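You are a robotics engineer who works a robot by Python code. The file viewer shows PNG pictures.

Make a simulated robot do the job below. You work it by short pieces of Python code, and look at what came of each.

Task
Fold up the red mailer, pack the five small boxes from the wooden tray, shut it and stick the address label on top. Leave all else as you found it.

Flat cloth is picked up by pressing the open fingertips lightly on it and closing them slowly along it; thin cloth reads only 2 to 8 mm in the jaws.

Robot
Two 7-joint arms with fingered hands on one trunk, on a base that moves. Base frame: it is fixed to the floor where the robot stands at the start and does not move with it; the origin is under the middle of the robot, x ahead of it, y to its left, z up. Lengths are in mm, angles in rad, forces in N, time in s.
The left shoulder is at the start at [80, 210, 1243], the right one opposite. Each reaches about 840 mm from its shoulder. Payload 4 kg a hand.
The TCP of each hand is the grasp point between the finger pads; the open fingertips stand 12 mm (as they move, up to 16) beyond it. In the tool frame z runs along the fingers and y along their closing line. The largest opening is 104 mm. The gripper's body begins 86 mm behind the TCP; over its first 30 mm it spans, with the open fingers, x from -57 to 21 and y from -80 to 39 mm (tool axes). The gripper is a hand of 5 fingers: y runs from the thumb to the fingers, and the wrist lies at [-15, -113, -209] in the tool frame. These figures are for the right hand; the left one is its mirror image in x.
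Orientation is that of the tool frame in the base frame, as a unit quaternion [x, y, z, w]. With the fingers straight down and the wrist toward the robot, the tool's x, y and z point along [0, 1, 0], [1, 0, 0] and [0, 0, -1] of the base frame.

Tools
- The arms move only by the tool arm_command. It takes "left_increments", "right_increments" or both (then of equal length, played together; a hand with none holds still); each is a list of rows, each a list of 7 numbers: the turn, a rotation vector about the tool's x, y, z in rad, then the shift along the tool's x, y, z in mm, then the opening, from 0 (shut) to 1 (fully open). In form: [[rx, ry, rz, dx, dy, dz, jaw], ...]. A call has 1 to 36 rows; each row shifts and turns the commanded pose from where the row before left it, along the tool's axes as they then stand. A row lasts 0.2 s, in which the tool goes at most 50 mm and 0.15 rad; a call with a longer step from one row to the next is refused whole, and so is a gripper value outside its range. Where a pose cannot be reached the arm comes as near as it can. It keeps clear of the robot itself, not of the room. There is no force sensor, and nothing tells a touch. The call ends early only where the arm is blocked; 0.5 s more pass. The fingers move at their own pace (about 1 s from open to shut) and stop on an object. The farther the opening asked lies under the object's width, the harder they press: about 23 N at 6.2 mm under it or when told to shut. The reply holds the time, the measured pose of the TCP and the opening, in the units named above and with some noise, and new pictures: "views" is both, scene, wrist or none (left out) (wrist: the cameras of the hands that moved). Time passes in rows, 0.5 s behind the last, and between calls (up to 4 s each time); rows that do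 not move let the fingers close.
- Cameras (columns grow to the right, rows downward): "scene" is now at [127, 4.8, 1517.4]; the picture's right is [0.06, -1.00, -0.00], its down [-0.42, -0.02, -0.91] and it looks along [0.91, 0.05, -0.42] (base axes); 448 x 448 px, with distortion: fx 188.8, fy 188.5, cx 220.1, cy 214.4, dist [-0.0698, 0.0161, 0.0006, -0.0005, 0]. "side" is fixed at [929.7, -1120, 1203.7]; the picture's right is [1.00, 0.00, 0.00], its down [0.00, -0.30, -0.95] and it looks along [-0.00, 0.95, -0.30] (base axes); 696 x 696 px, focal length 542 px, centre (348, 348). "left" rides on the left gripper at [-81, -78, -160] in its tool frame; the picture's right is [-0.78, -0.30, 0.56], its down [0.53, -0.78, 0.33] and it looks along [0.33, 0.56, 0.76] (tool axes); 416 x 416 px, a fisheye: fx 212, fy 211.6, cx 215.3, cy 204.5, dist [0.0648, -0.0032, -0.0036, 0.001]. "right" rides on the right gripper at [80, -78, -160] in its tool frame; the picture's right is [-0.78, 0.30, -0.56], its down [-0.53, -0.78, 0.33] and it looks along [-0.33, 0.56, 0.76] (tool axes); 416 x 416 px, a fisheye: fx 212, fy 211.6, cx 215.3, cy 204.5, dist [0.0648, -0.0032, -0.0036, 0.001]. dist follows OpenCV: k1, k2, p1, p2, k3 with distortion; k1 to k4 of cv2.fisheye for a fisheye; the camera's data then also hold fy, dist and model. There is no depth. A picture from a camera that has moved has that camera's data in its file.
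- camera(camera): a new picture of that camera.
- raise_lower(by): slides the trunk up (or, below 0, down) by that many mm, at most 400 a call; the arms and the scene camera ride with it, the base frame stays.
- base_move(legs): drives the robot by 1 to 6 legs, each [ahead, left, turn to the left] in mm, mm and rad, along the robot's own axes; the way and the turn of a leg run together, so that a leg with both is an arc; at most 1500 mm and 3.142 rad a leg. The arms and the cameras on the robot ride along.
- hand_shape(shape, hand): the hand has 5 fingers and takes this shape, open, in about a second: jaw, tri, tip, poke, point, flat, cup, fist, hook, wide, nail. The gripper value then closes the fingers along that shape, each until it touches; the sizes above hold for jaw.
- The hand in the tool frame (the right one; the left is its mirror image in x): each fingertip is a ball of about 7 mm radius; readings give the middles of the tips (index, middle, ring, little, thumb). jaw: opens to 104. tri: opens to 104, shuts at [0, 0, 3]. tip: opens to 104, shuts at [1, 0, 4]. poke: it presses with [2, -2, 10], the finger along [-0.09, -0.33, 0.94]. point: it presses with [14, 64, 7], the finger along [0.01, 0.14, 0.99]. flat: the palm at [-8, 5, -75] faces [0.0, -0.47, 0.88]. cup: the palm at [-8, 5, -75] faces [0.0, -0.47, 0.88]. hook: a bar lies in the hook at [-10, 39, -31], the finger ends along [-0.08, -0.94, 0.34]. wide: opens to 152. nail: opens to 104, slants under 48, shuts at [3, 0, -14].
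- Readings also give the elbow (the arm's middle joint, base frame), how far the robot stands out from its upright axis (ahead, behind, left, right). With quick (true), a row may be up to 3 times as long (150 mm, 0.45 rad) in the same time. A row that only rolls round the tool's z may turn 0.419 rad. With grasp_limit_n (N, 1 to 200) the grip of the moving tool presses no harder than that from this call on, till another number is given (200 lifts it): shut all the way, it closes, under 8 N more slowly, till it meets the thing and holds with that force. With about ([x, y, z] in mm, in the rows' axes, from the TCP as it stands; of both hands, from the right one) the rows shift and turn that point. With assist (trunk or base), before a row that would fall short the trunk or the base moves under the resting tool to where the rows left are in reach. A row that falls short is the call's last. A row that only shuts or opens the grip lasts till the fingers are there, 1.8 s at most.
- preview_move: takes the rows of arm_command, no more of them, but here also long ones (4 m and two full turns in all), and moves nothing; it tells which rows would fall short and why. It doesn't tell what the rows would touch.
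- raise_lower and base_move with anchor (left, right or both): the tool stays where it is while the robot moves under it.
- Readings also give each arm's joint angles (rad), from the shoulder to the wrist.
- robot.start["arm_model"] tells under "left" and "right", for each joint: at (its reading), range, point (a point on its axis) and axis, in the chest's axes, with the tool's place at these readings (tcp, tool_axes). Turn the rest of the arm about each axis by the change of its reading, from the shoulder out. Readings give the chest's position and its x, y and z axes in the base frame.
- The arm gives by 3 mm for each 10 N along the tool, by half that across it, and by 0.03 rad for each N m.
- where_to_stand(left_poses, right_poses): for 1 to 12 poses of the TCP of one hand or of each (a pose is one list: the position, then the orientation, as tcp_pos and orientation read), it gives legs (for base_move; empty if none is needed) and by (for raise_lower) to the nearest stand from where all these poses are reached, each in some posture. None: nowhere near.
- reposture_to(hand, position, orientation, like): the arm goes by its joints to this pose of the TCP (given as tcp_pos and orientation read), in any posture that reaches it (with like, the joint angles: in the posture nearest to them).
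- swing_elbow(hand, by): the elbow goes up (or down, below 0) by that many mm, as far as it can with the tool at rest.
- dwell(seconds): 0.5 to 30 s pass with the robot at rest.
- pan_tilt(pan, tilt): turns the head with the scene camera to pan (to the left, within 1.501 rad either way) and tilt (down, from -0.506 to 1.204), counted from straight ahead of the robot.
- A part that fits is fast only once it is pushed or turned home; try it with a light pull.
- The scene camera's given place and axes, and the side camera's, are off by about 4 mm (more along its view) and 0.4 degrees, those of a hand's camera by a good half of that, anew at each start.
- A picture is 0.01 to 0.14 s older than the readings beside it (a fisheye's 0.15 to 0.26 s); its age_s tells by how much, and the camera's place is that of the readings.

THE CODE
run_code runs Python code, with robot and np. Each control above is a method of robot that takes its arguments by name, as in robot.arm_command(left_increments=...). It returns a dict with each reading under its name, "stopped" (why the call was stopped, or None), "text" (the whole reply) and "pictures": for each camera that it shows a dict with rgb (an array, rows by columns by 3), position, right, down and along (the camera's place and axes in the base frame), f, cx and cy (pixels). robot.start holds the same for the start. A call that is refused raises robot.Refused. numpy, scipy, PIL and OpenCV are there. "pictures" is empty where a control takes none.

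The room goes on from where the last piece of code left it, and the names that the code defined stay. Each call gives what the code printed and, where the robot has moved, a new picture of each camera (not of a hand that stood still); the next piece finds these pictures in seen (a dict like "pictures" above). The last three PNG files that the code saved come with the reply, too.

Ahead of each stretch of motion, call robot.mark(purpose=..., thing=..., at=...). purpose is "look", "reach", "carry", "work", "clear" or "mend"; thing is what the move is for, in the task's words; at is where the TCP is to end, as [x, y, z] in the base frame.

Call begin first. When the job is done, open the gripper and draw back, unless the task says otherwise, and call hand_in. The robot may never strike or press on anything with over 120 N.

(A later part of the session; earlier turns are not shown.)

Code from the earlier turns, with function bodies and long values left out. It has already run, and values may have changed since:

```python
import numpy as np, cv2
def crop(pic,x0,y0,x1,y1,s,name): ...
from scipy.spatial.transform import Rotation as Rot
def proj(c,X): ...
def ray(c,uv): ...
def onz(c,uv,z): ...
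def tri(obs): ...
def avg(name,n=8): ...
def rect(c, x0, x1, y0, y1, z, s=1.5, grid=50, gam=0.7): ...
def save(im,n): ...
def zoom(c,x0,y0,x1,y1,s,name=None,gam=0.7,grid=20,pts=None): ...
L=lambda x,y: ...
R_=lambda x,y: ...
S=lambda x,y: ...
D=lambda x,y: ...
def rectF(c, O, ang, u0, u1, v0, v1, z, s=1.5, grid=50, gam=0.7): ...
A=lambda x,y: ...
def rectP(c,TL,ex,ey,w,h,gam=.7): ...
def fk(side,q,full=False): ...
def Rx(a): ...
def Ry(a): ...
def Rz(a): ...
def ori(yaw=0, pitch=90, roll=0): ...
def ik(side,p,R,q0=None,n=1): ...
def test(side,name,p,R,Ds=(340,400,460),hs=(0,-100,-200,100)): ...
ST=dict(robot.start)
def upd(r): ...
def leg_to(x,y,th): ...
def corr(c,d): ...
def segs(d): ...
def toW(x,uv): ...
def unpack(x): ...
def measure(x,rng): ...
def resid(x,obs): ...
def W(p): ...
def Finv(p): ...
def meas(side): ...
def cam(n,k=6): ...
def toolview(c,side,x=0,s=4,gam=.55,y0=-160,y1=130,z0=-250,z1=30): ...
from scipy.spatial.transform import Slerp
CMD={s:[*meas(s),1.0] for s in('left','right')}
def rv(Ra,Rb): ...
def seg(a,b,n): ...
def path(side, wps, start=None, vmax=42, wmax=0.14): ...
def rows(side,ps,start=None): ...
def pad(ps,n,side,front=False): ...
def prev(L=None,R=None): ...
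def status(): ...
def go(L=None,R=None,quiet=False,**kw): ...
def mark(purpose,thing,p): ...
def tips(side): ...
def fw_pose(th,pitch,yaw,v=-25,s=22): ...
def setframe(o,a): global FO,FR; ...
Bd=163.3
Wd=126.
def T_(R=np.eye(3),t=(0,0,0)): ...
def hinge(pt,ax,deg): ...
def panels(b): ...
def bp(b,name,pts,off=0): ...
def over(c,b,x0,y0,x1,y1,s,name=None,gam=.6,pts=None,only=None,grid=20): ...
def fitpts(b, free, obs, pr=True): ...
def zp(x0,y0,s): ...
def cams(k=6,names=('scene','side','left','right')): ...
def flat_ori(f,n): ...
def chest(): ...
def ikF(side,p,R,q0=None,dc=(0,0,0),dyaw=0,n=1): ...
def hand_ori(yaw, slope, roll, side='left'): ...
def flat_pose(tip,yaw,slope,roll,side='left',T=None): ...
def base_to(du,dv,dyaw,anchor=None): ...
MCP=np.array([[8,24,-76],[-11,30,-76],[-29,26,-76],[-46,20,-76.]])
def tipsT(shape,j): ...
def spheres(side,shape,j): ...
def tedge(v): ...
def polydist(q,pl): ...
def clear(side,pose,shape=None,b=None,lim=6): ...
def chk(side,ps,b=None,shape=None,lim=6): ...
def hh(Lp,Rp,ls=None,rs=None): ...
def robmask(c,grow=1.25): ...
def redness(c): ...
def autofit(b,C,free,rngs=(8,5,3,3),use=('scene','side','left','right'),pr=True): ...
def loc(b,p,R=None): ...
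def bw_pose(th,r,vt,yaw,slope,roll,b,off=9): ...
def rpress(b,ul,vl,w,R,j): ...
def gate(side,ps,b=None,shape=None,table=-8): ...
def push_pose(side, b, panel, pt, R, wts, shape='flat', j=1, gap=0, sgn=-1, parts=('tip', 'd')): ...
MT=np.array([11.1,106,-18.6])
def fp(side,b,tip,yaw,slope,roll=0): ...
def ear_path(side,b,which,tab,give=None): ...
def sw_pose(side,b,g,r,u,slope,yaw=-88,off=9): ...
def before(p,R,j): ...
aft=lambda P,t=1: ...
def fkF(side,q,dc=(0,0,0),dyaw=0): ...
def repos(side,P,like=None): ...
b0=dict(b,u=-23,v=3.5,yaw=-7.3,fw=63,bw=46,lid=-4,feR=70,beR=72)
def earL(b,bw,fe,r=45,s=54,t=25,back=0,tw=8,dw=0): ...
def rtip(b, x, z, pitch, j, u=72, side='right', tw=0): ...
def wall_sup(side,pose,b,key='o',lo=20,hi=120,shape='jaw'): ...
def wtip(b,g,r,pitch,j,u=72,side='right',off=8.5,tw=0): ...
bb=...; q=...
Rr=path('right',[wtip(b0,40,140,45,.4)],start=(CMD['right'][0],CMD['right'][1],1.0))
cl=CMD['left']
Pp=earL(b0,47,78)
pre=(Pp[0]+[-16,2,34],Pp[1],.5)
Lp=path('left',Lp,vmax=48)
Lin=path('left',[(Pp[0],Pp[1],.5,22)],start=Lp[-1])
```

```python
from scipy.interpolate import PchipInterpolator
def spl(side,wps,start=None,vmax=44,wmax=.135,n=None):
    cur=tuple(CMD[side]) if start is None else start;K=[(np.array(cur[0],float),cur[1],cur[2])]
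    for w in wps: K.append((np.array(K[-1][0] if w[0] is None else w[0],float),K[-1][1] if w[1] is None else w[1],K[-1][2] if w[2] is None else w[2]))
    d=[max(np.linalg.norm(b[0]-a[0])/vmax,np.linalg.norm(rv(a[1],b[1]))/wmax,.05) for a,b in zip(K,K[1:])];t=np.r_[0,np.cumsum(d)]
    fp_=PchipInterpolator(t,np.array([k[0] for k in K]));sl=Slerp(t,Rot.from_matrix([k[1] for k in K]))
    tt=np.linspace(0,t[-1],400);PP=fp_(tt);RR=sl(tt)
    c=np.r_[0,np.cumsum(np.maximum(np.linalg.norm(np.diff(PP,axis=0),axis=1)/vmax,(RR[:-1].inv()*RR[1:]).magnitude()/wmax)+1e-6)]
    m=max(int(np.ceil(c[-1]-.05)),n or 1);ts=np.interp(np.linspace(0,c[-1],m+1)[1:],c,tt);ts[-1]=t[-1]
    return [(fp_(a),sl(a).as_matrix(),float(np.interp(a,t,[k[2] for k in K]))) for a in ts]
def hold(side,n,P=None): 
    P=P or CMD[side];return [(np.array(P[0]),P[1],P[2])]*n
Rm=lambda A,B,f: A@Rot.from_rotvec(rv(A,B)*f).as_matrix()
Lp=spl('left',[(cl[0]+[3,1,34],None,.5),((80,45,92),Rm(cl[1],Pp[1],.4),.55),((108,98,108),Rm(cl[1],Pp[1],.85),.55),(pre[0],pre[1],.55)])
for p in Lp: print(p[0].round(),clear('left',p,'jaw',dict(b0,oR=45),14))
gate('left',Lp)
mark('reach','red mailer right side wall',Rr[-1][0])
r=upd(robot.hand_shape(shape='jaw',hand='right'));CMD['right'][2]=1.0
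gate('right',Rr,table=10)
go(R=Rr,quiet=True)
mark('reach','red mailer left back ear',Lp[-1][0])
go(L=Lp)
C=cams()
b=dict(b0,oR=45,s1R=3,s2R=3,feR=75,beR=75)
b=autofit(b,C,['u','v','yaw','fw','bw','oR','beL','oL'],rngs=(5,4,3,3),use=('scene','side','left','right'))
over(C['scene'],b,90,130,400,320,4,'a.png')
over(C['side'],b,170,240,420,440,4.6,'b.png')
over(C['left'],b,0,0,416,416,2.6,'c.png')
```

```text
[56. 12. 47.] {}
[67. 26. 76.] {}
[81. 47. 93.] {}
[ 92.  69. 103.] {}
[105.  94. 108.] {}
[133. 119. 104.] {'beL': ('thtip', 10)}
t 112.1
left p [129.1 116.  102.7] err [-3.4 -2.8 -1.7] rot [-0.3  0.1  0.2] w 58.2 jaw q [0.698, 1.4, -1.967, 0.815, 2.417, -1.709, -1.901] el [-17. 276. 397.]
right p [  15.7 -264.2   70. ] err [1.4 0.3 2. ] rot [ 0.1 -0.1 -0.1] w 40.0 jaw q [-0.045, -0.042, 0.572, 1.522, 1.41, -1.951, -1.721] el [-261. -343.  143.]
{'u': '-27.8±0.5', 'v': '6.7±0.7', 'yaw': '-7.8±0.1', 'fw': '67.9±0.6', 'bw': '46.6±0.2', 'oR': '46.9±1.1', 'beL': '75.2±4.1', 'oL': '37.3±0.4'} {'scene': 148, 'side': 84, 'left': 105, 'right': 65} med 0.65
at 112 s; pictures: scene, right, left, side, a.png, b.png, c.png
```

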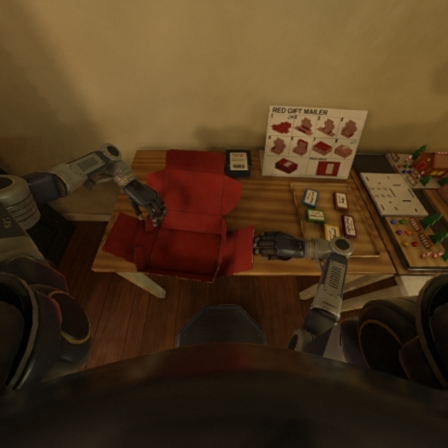

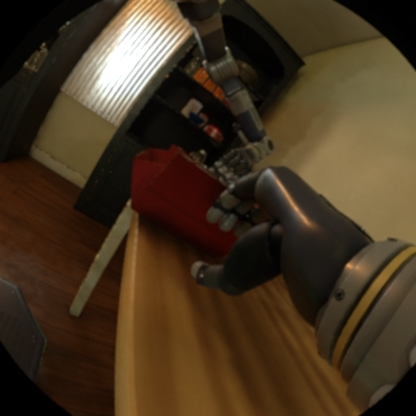

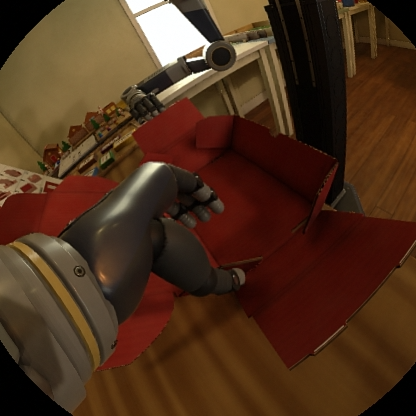

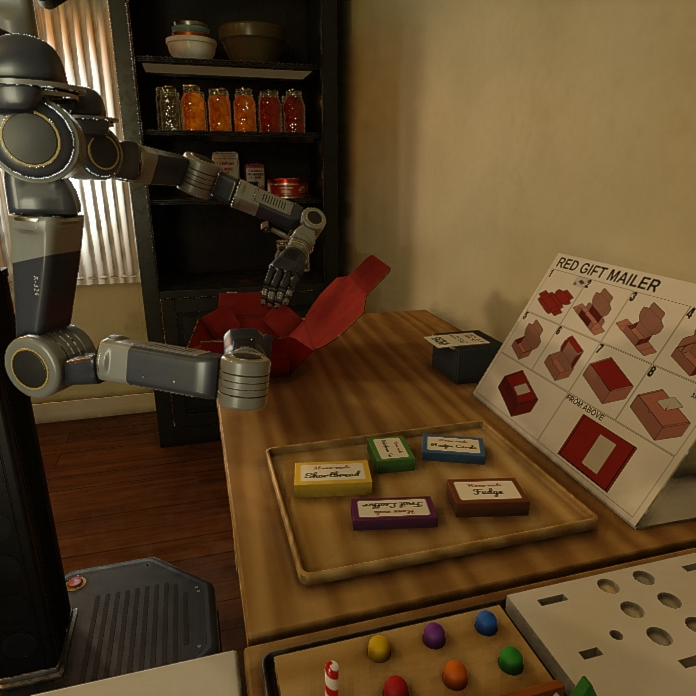

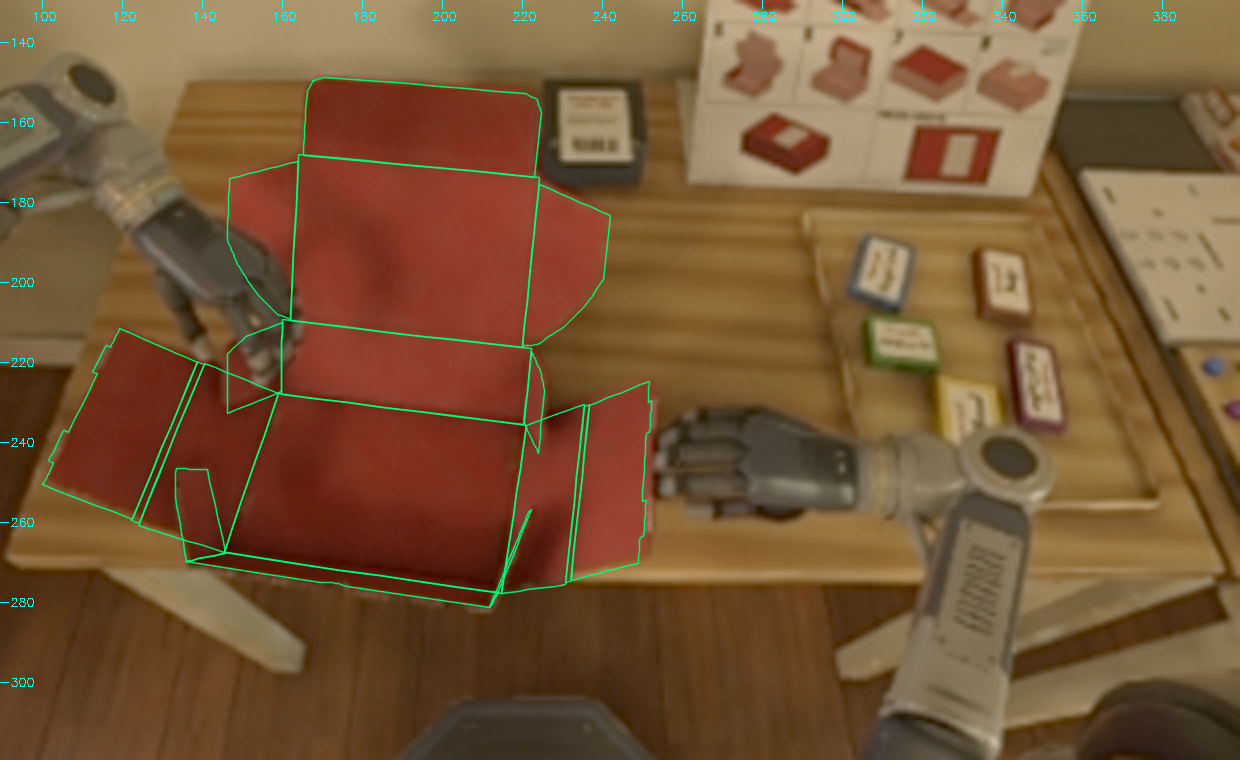

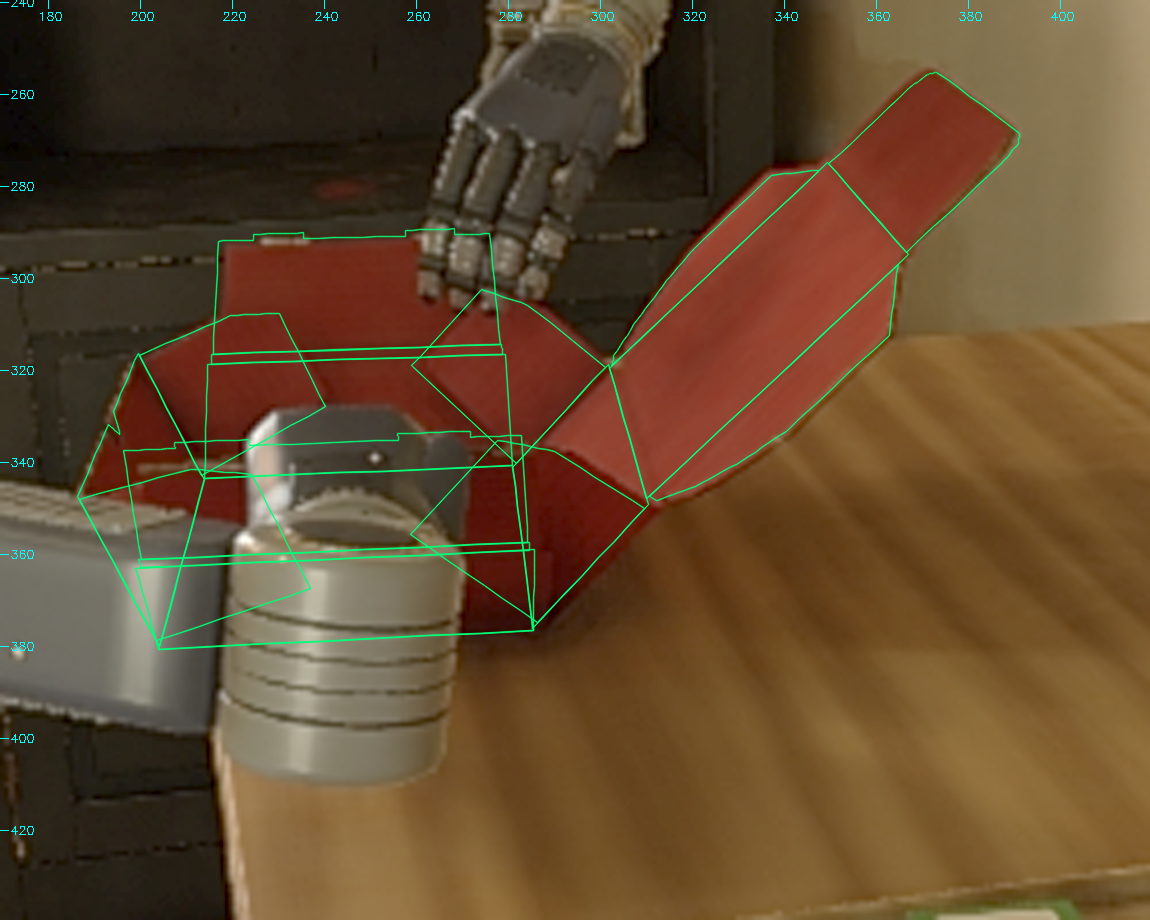

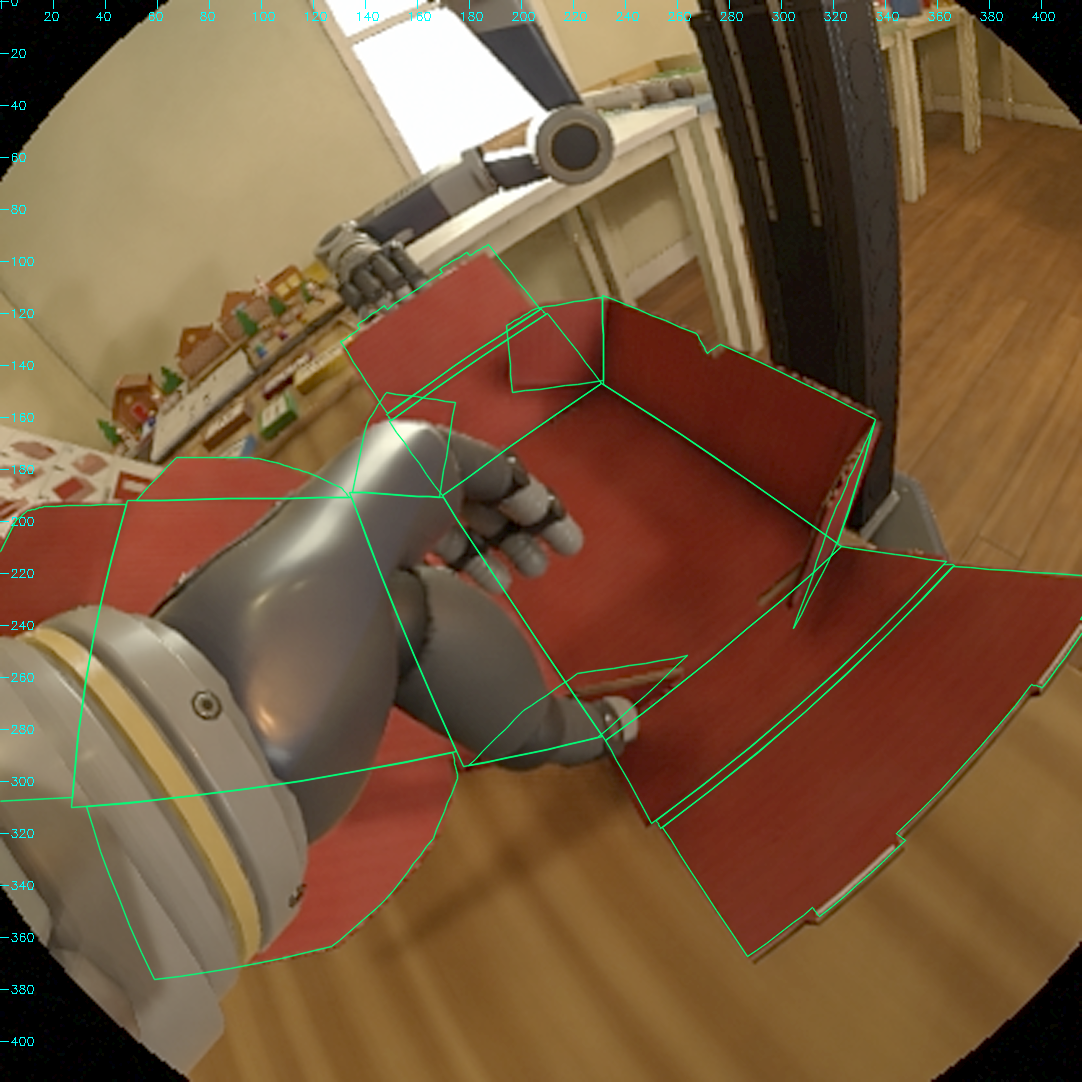

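```python
def sync(side,n=4):
    ps=[];Rs=[]
    for i in range(n):
        r=robot.camera(camera='side')
        if side+'_tcp_pos' in r: upd(r)
        p,R=meas(side)[:2];ps.append(p);Rs.append(R)
    p=np.mean(ps,0);R=Rot.from_matrix(Rs).mean().as_matrix()
    print('sync',side,(p-CMD[side][0]).round(1),np.degrees(rv(CMD[side][1],R)).round(2),'sd',np.std(ps,0).round(2))
    CMD[side][0]=p;CMD[side][1]=R
sync('left');sync('right')
bl=autofit(b,C,['u','v','yaw','fw','bw','oR','oL','feL','beL'],rngs=(4,3,2),use=('left','right'))
b0.update(u=-26.5,v=6.5,yaw=-7.8,fw=65,bw=46.6,oR=43,oL=37,beL=70)
Pp=earL(b0,46.6,78)
Lin=path('left',[(Pp[0],Pp[1],.45,22)])
for p in Lin: print(p[0].round(),clear('left',p,'jaw',b0,14))
Lin+=[(Pp[0],Pp[1],0.0)]
gate('left',Lin)
mark('reach','red mailer left back ear',Pp[0])
go(L=Lin)
C=cams()
b=autofit(dict(b0,beL=78),C,['u','v','yaw','fw','bw','oR','oL'],rngs=(5,4,3,3),use=('scene','side','left','right'))
over(C['scene'],b,90,130,400,320,4,'a.png')
over(C['left'],b,0,0,416,416,2.6,'c.png')
```

```text
sync left [-3.4 -2.8 -1.7] [-0.29  0.12  0.21] sd [0. 0. 0.]
sync right [1.4 0.3 2. ] [ 0.06 -0.09 -0.06] sd [0. 0. 0.]
{'u': '-26.0±0.8', 'v': '4.0±1.0', 'yaw': '-7.3±0.2', 'fw': '64.1±1.3', 'bw': '46.6±0.6', 'oR': '38.3±1.6', 'oL': '36.5±0.5', 'feL': '61.7±1.3', 'beL': '67.5±29.5'} {'left': 104, 'right': 63} med 0.31
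[138. 117.  87.] {'beL': ('thtip', 10)}
[146. 118.  70.] {}
t 115.7
left p [147.3 119.4  70.1] err [ 1.2  1.1 -0.4] rot [ 0.2 -0.1 -0.4] w 0.0 jaw q [0.585, 1.311, -1.958, 0.583, 2.379, -1.756, -1.988] el [  3. 247. 369.]
right p [  15.5 -264.4   69. ] err [-0.2 -0.2 -1. ] rot [-0.   0.1  0. ] w 40.0 jaw q [-0.045, -0.04, 0.572, 1.52, 1.408, -1.951, -1.721] el [-264. -340.  141.]
{'u': '-24.4±0.5', 'v': '8.0±0.8', 'yaw': '-7.2±0.1', 'fw': '65.9±0.6', 'bw': '46.7±0.2', 'oR': '47.5±0.6', 'oL': '37.0±0.4'} {'scene': 146, 'side': 79, 'left': 108, 'right': 70} med 0.63
at 116 s; pictures: scene, left, side, a.png, c.png
```

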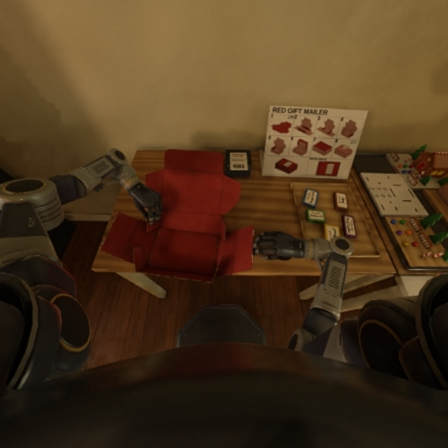

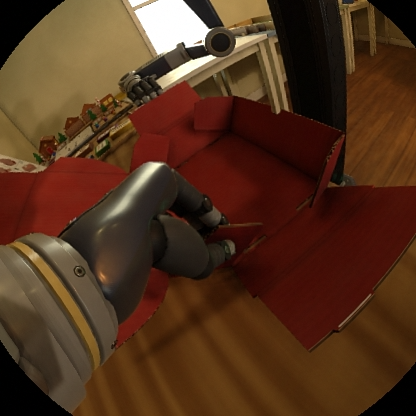

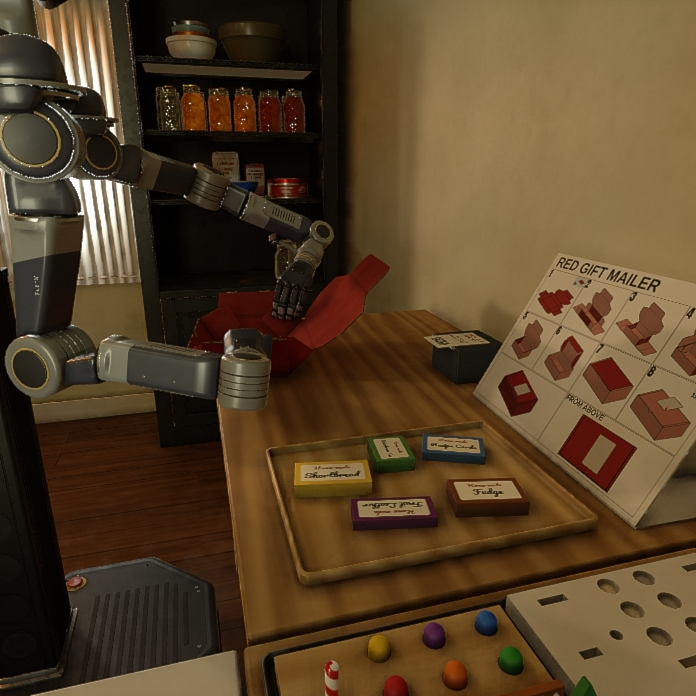

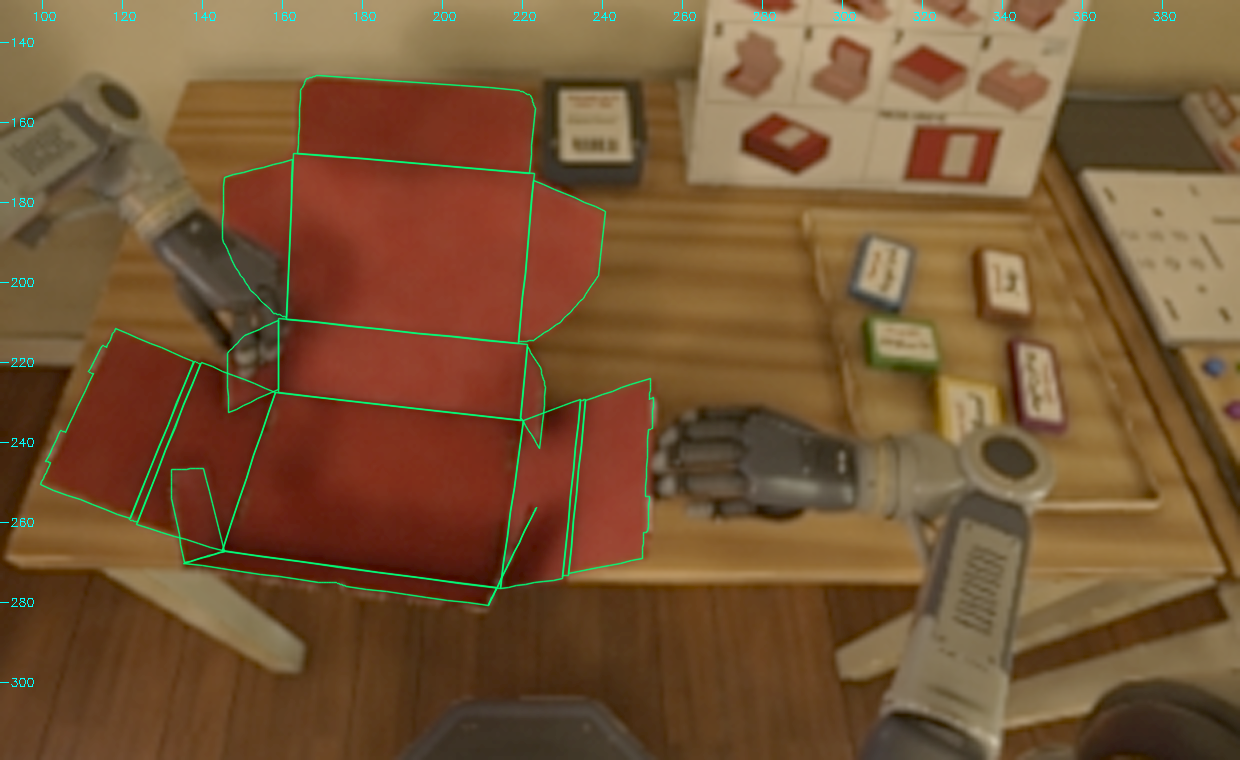

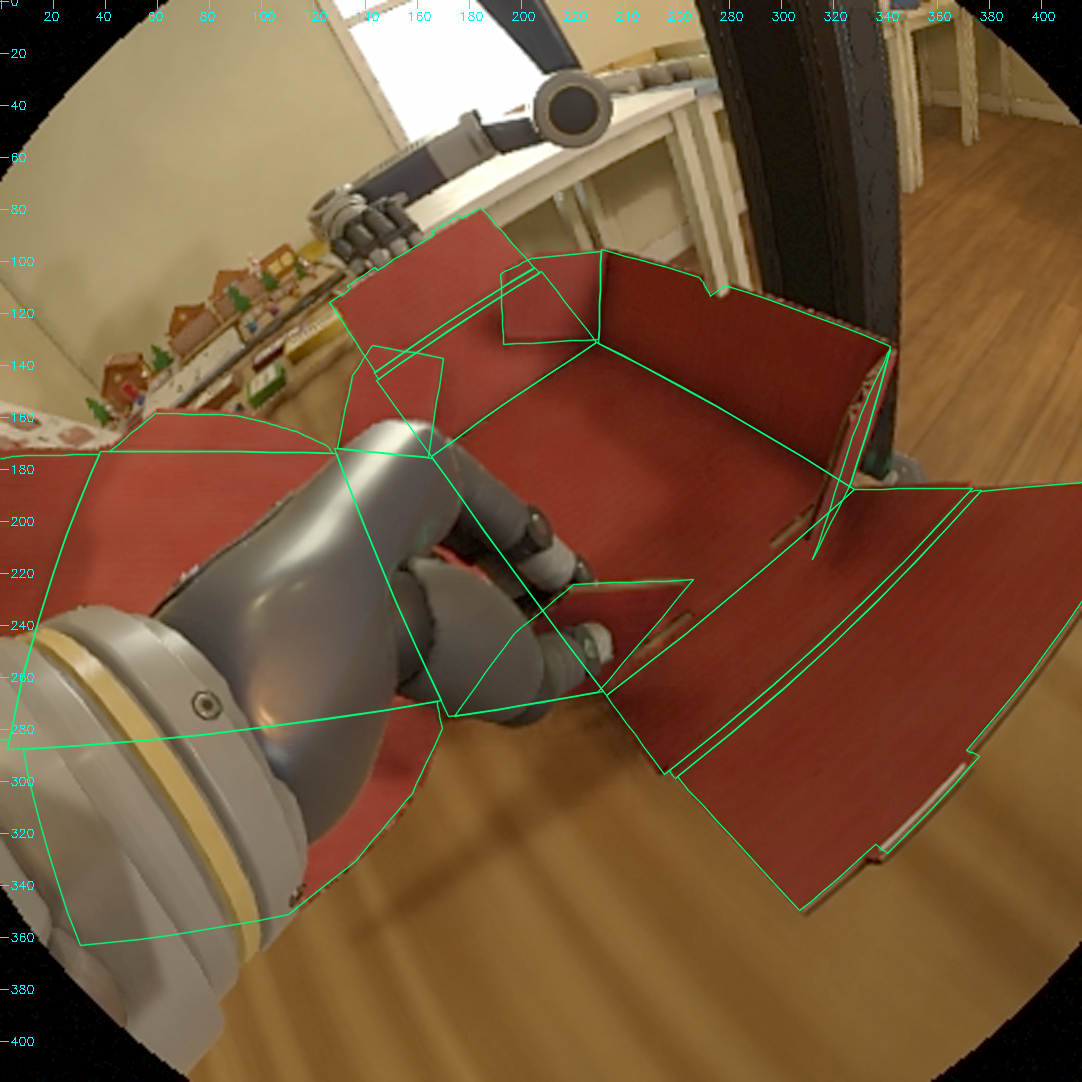

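```python
b0.update(u=-25,v=7,yaw=-7.3,fw=64,bw=46.7,oR=43,oL=37,beL=78,feL=62)
def ride(b1,b2,panel,P):
    M=panels(b2)[panel][0]@np.linalg.inv(panels(b1)[panel][0])
    return (M[:3,:3]@P[0]+M[:3,3],M[:3,:3]@P[1],P[2])
def inloc(b,p): return (Rz(-b['yaw'])@(np.asarray(p)-[b['u'],b['v'],0]).T).T
print(inloc(b0,tips('right')).round())
M=panels(b0)['beL'][0];print('tcp in ear',(M[:3,:3].T@(meas('left')[0]-M[:3,3])-[Bd,123,0]).round(1))
Rr=spl('right',[wtip(b0,g,r,pi,j) for g,r,pi,j in((50,137,49,.4),(64,135,54,.42),(78,133,58,.45),(87,131,60,.5))],vmax=30)
LA=[ride(b0,dict(b0,bw=46.7+(88-46.7)*f,beL=78+(91-78)*min(1,f*1.3)),'beL',CMD['left']) for f in np.linspace(0,1,8)[1:]]
Lp=hold('left',len(Rr)-2)+LA
for p in Rr: print(p[0].round(),inloc(b0,p[0]+p[1]@(tipsT('jaw',p[2])[1])).round())
for p in LA: print(p[0].round(1))
print(np.linalg.norm(np.array(rows('left',LA))[:,:3],axis=1).round(3))
bb=dict(b0,bw=88,beL=91,beR=90,feR=90,oR=88,s1R=5,s2R=5)
print(clear('left',LA[-1],'jaw',bb,14),clear('right',Rr[-1],'jaw',bb,14))
prev(L=Lp,R=Rr)
zoom(C['right'],110,110,300,310,5,'a.png')
```

```text
[[  69. -241.   86.]
 [  85. -241.   86.]
 [ 102. -245.   88.]
 [ 118. -251.   99.]
 [  74. -282.   47.]]
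tcp in ear [45.3 53.   0.6]
[  15. -243.   87.] [  83. -219.  102.]
[  18. -223.  103.] [  83. -197.  117.]
[  21. -199.  115.] [  83. -171.  128.]
[  25. -173.  119.] [  83. -141.  132.]
[138.6 117.   69.5]
[131.2 115.7  67.8]
[124.2 114.3  65.2]
[117.5 112.9  61.9]
[111.3 111.4  57.9]
[105.7 111.3  53.4]
[100.6 111.9  48.3]
[0.111 0.111 0.111 0.111 0.111 0.104 0.103]
{'beL': ('thtip', -3)} {'iR': ('f1tip', 11)}
every row is in reach
left fingertips at the last pose, as now bent (base frame): [[707.0, 162.0, 843.0], [722.0, 164.0, 851.0], [736.0, 166.0, 860.0], [747.0, 164.0, 877.0], [711.0, 174.0, 848.0]]
right fingertips at the last pose, as now bent (base frame): [[708.0, -107.0, 927.0], [725.0, -104.0, 927.0], [741.0, -103.0, 931.0], [757.0, -104.0, 943.0], [722.0, -154.0, 900.0]]
at 116 s; pictures: scene, side, a.png
```

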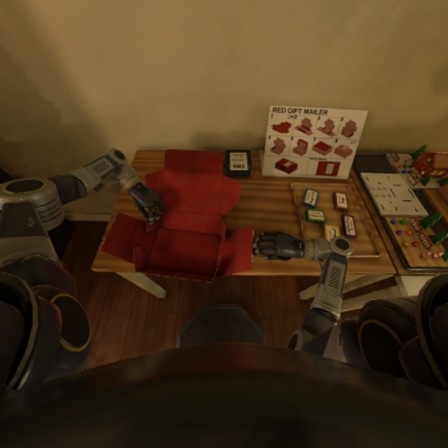

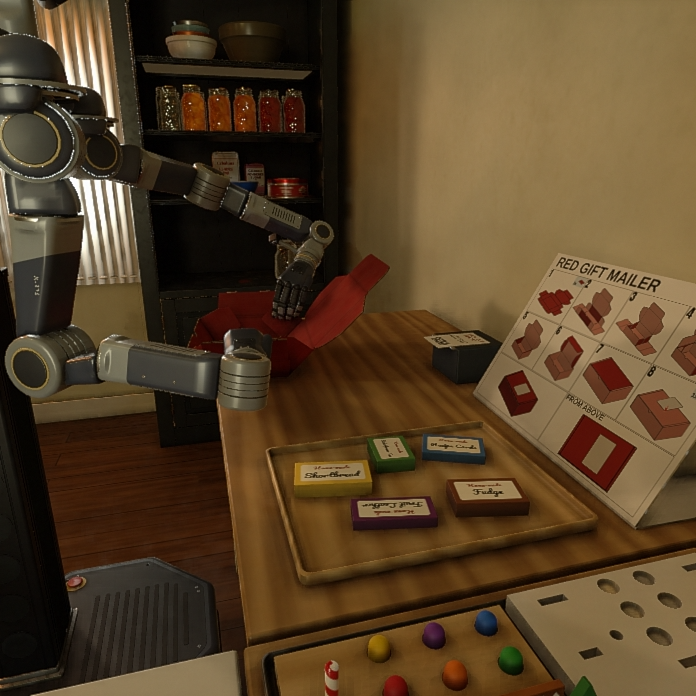

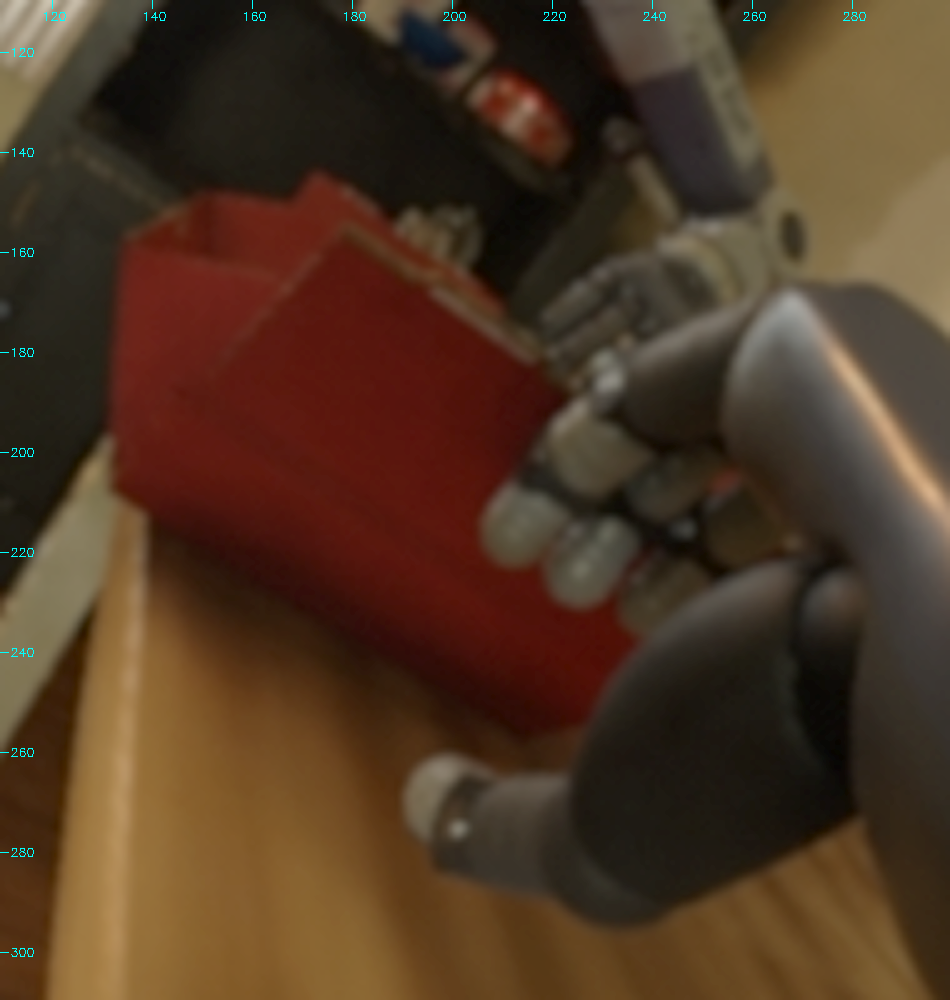

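```python
Rr=spl('right',[wtip(b0,g,r,pi,j) for g,r,pi,j in((50,137,49,.4),(64,135,54,.42),(78,133,58,.45),(92,131,60,.5))],vmax=27)
Lp=hold('left',len(Rr)-2)+LA
gate('right',Rr,table=10);gate('left',Lp,table=10)
mark('work','red mailer right side wall and back wall',Rr[-1][0])
go(L=Lp,R=Rr)
C=cams()
b=dict(b0,bw=88,beL=91,beR=90,feR=92,oR=88,s1R=6,s2R=6,lid=0)
b=autofit(b,C,['u','v','yaw','fw','bw','lid','oR','oL'],rngs=(6,4,3,3),use=('scene','side','left','right'))
over(C['scene'],b,90,130,400,320,4,'a.png')
over(C['right'],b,60,40,380,320,3.5,'b.png')
over(C['left'],b,0,0,416,416,2.6,'c.png')
```

```text
t 118.6
left p [102.9 112.8  49.8] err [2.3 0.9 1.5] rot [ 0.3 -0.2 -0.3] w 0.0 jaw q [1.323, 1.356, -2.059, 1.644, 2.047, -0.784, -1.974] el [-176.  361.  385.]
right p [  23.5 -163.   119.4] err [-2.5 -1.4 -0.2] rot [-0.3  0.2 -0.1] w 52.3 jaw q [-0.258, -0.063, 0.305, 1.913, 1.189, -1.606, -1.279] el [-268. -354.  141.]
{'u': '-25.5±0.5', 'v': '13.8±0.5', 'yaw': '-9.0±0.1', 'fw': '62.2±0.6', 'bw': '85.8±0.5', 'lid': '-0.1±0.7', 'oR': '85.9±0.6', 'oL': '35.3±0.4'} {'scene': 143, 'side': 175, 'left': 81, 'right': 98} med 0.47
at 119 s; pictures: scene, right, left, side, a.png, b.png, c.png
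```

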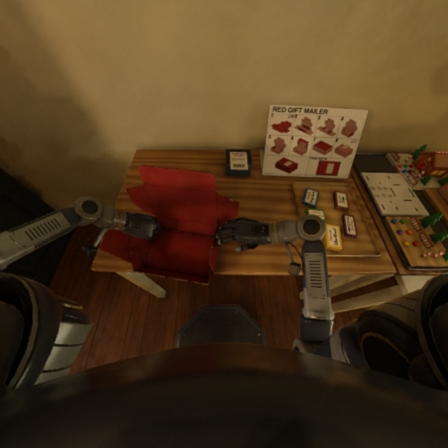

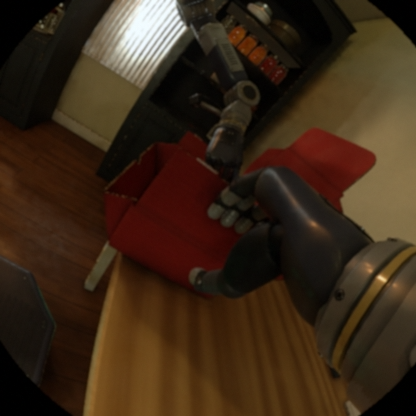

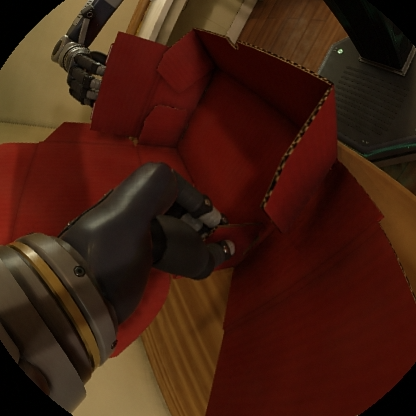

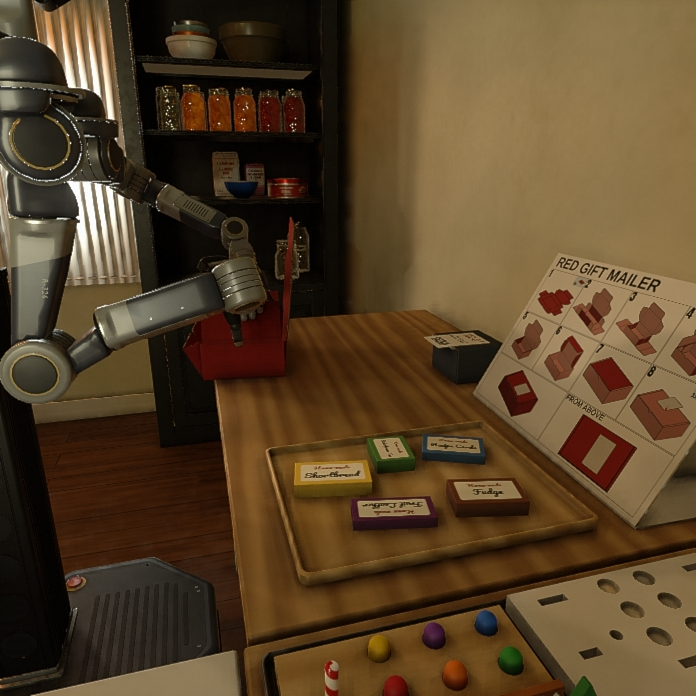

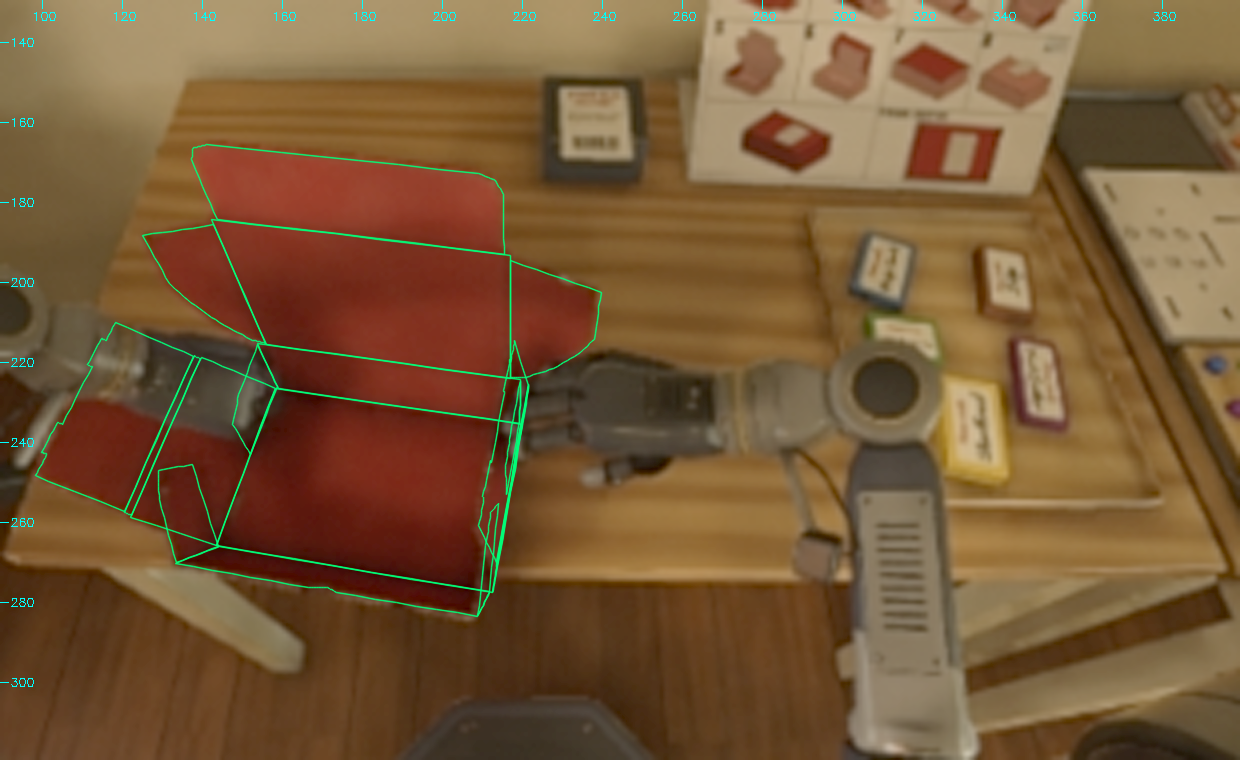

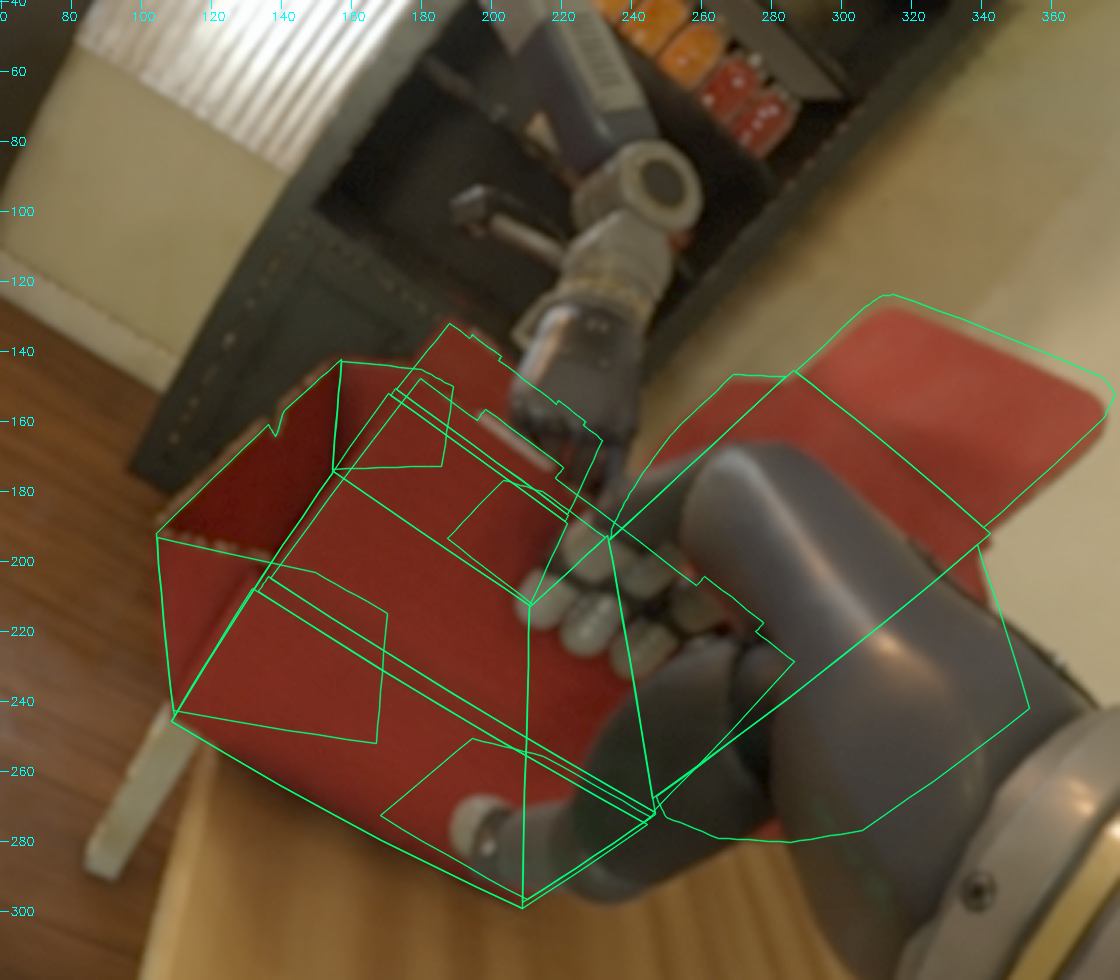

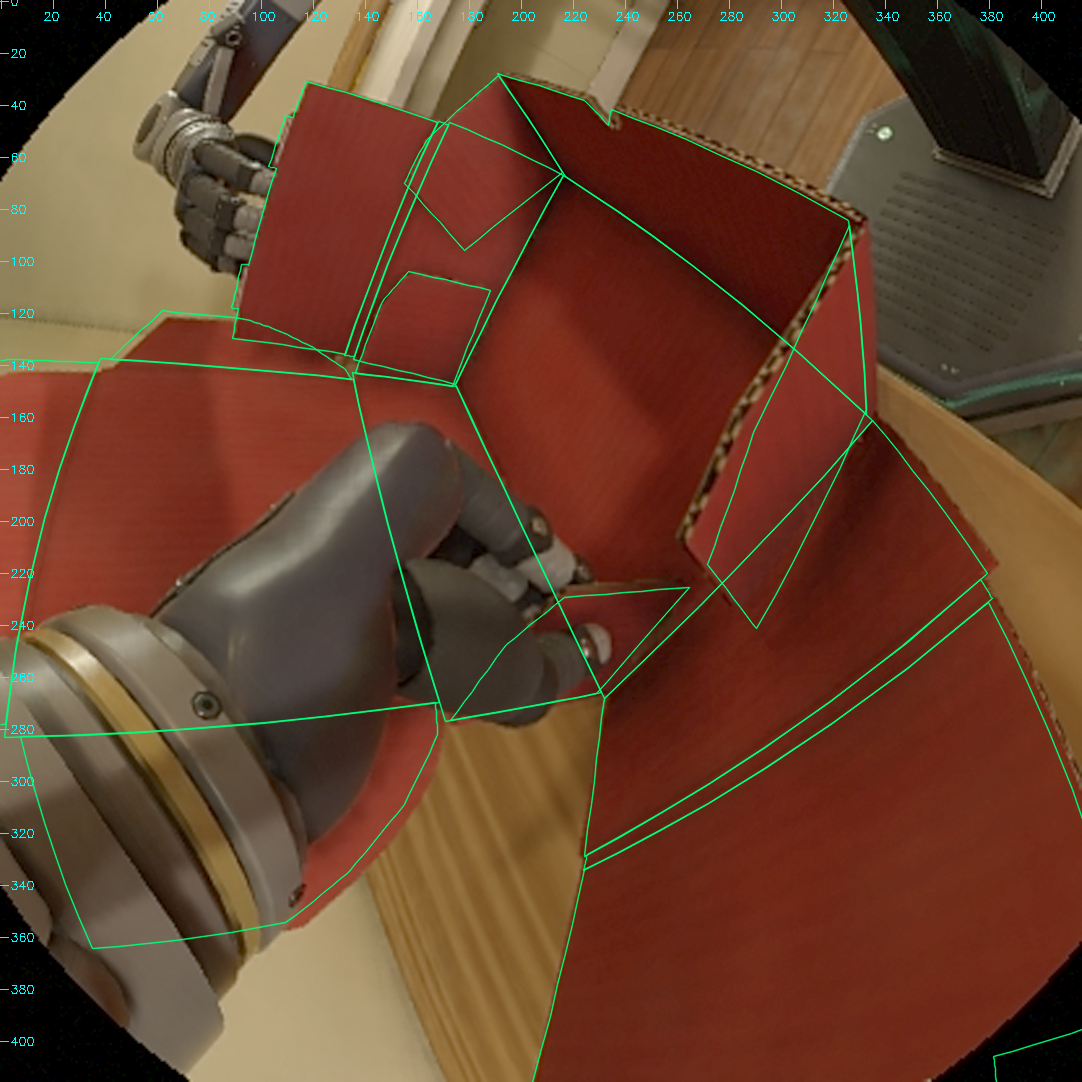

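```python
b=autofit(dict(b,tuck=5),C,['u','v','yaw','fw','bw','lid','tuck','oR','oL','s2R'],rngs=(4,3,2),use=('scene','side','left','right'))
b0=dict(b)
print(inloc(b0,tips('right')).round(1))
def roll(b,psi,rho=52,side='right',u=72,x0=0,dz=0,tw=0,thx=None):
    a=np.radians(psi)
    x=x0+6.5*np.sin(a/2)+rho*np.sin(a)-8*np.cos(a);z=78.5+6.5*np.cos(a/2)+rho*np.cos(a)+8*np.sin(a)+dz
    pi=np.interp(psi,[12,75,110,140],[60,73,83,90])
    tx=x0+(np.interp(psi,[60,100,118],[-22,-13,-8.5]) if thx is None else thx)
    j=((x-tx)/np.sin(np.radians(pi))-15)/104
    if psi<60: j=max(j,.5)
    return rtip(b,x,z,pi,j,u,side,tw)
for psi in(12,30,45,60,75,90,105,120,135,150,165,180):
    P=roll(b0,psi,u=76);bb=dict(b0,bw=89,oR=90,s1R=psi/2,s2R=psi/2,fw=62 if psi<60 else 88)
    q,e,el,wr=ikF('right',P[0],P[1],np.array(ST['right_joint angles']))
    print(psi,P[0].round(),round(P[2],2),clear('right',P,'jaw',bb,7),q.round(2),round(e,1))
```

```text
{'u': '-24.7±0.5', 'v': '13.6±0.5', 'yaw': '-9.1±0.1', 'fw': '61.4±0.6', 'bw': '86.8±0.5', 'lid': '-1.7±0.7', 'tuck': '2.8±0.8', 'oR': '85.9±0.6', 'oL': '34.8±0.4', 's2R': '18.1±2.8'} {'scene': 140, 'side': 170, 'left': 55, 'right': 88} med 0.39
[[  68.1 -136.   132.9]
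 [  85.9 -136.1  132.6]
 [ 102.1 -137.5  135.5]
 [ 117.7 -140.6  148.2]
 [  76.  -194.5  100. ]]
12 [  26. -150.  124.] 0.5 {'iR': ('f1tip', 0)} [-0.28 -0.07  0.28  1.93  1.16 -1.54 -1.23] 0.0
30 [  29. -133.  123.] 0.5 {'iR': ('f1tip', 0)} [-0.33 -0.03  0.23  1.94  1.05 -1.51 -1.15] 0.0
45 [  31. -121.  118.] 0.5 {'iR': ('f1tip', 0)} [-0.37 -0.    0.2   1.94  0.97 -1.49 -1.09] 0.0
60 [  32. -113.  109.] 0.53 {'iR': ('f1tip', 0)} [-0.4   0.02  0.17  1.92  0.9  -1.47 -1.05] 0.0
75 [  33. -107.   98.] 0.57 {'iR': ('f1tip', 0)} [-0.42  0.04  0.15  1.9   0.83 -1.46 -1.02] 0.0
90 [  34. -103.   87.] 0.56 {'iR': ('f1tip', 0)} [-0.45  0.07  0.12  1.88  0.74 -1.47 -0.97] 0.0
105 [  34. -101.   76.] 0.53 {'oR': ('thtip', 3), 'sR': ('thd', 6), 'iR': ('f1tip', 0)} [-0.48  0.09  0.1   1.85  0.65 -1.48 -0.93] 0.0
120 [  34. -100.   64.] 0.47 {'feR': ('thtip', 6), 'oR': ('thtip', 0), 'sR': ('thd', 3), 'iR': ('f1tip', 0)} [-0.5   0.11  0.08  1.82  0.58 -1.49 -0.9 ] 0.0
135 [  34. -103.   53.] 0.4 {'feR': ('thtip', 6), 'oR': ('thtip', 0), 'sR': ('thd', 6), 'iR': ('f1tip', 0)} [-0.51  0.12  0.06  1.79  0.53 -1.51 -0.88] 0.0
150 [  33. -107.   43.] 0.31 {'feR': ('thtip', 6), 'oR': ('thtip', 0), 'iR': ('f0tip', 0)} [-0.51  0.11  0.06  1.78  0.51 -1.5  -0.9 ] 0.0
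165 [  32. -113.   35.] 0.2 {'feR': ('thtip', 6), 'oR': ('thtip', 0), 'iR': ('f0tip', 0)} [-0.5   0.09  0.07  1.77  0.52 -1.48 -0.92] 0.0
180 [  31. -119.   31.] 0.08 {'feR': ('f0tip', 1), 'beR': ('f1tip', 3), 'oR': ('thtip', 0), 'iR': ('f0tip', 0)} [-0.49  0.07  0.08  1.77  0.53 -1.47 -0.95] 0.0
at 119 s; pictures: none, as the robot has not moved
```

```python
Lp=[ride(b0,dict(b0,bw=b0['bw']+f),'beL',CMD['left']) for f in(2,3.5)]
print(Lp[-1][0]-CMD['left'][0])
Rr=spl('right',[roll(b0,a,u=76) for a in(15,30,45,60,75)],vmax=15)
gate('right',Rr,table=10);gate('left',Lp,table=10)
mark('work','red mailer right inner wall',Rr[-1][0])
r=go(L=Lp,R=Rr)
def look(b,free,rngs=(5,4,3,2),lc=(0,0,416,416,2.6),rc=(60,40,380,320,3.5),use=('scene','side','left','right')):
    global C
    C=cams()
    if free: b=autofit(b,C,free,rngs=rngs,use=use)
    over(C['scene'],b,90,130,400,320,4,'a.png')
    over(C['right'],b,*rc,'b.png')
    over(C['left'],b,*lc,'c.png')
    return b
b=look(dict(b0,bw=89,oR=91,s1R=37,s2R=37,fw=70,feR=100),['u','v','yaw','fw','bw','lid','oR','s2R'],lc=(60,0,340,200,4.4))
```

```text
[-2.71661797  0.43713925 -3.45880891]
t 120.1
left p [ 99.8 112.   46.7] err [ 1.9 -0.3  1.9] rot [ 0.5 -0.4 -0.1] w 0.0 jaw q [1.375, 1.33, -2.077, 1.679, 2.009, -0.73, -2.014] el [-193.  362.  376.]
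right p [  31.  -109.    98.6] err [-1.8 -1.8  0.7] rot [-0.2  0.3 -0.2] w 59.2 jaw q [-0.41, 0.026, 0.136, 1.911, 0.833, -1.463, -1.023] el [-244. -353.  138.]
{'u': '-24.2±0.3', 'v': '15.4±0.4', 'yaw': '-9.7±0.1', 'fw': '63.9±0.4', 'bw': '93.3±0.4', 'lid': '-5.5±0.6', 'oR': '96.4±2.5', 's2R': '29.6±3.7'} {'scene': 116, 'side': 162, 'left': 64, 'right': 96} med 0.36
at 120 s; pictures: scene, right, left, side, a.png, b.png, c.png
```

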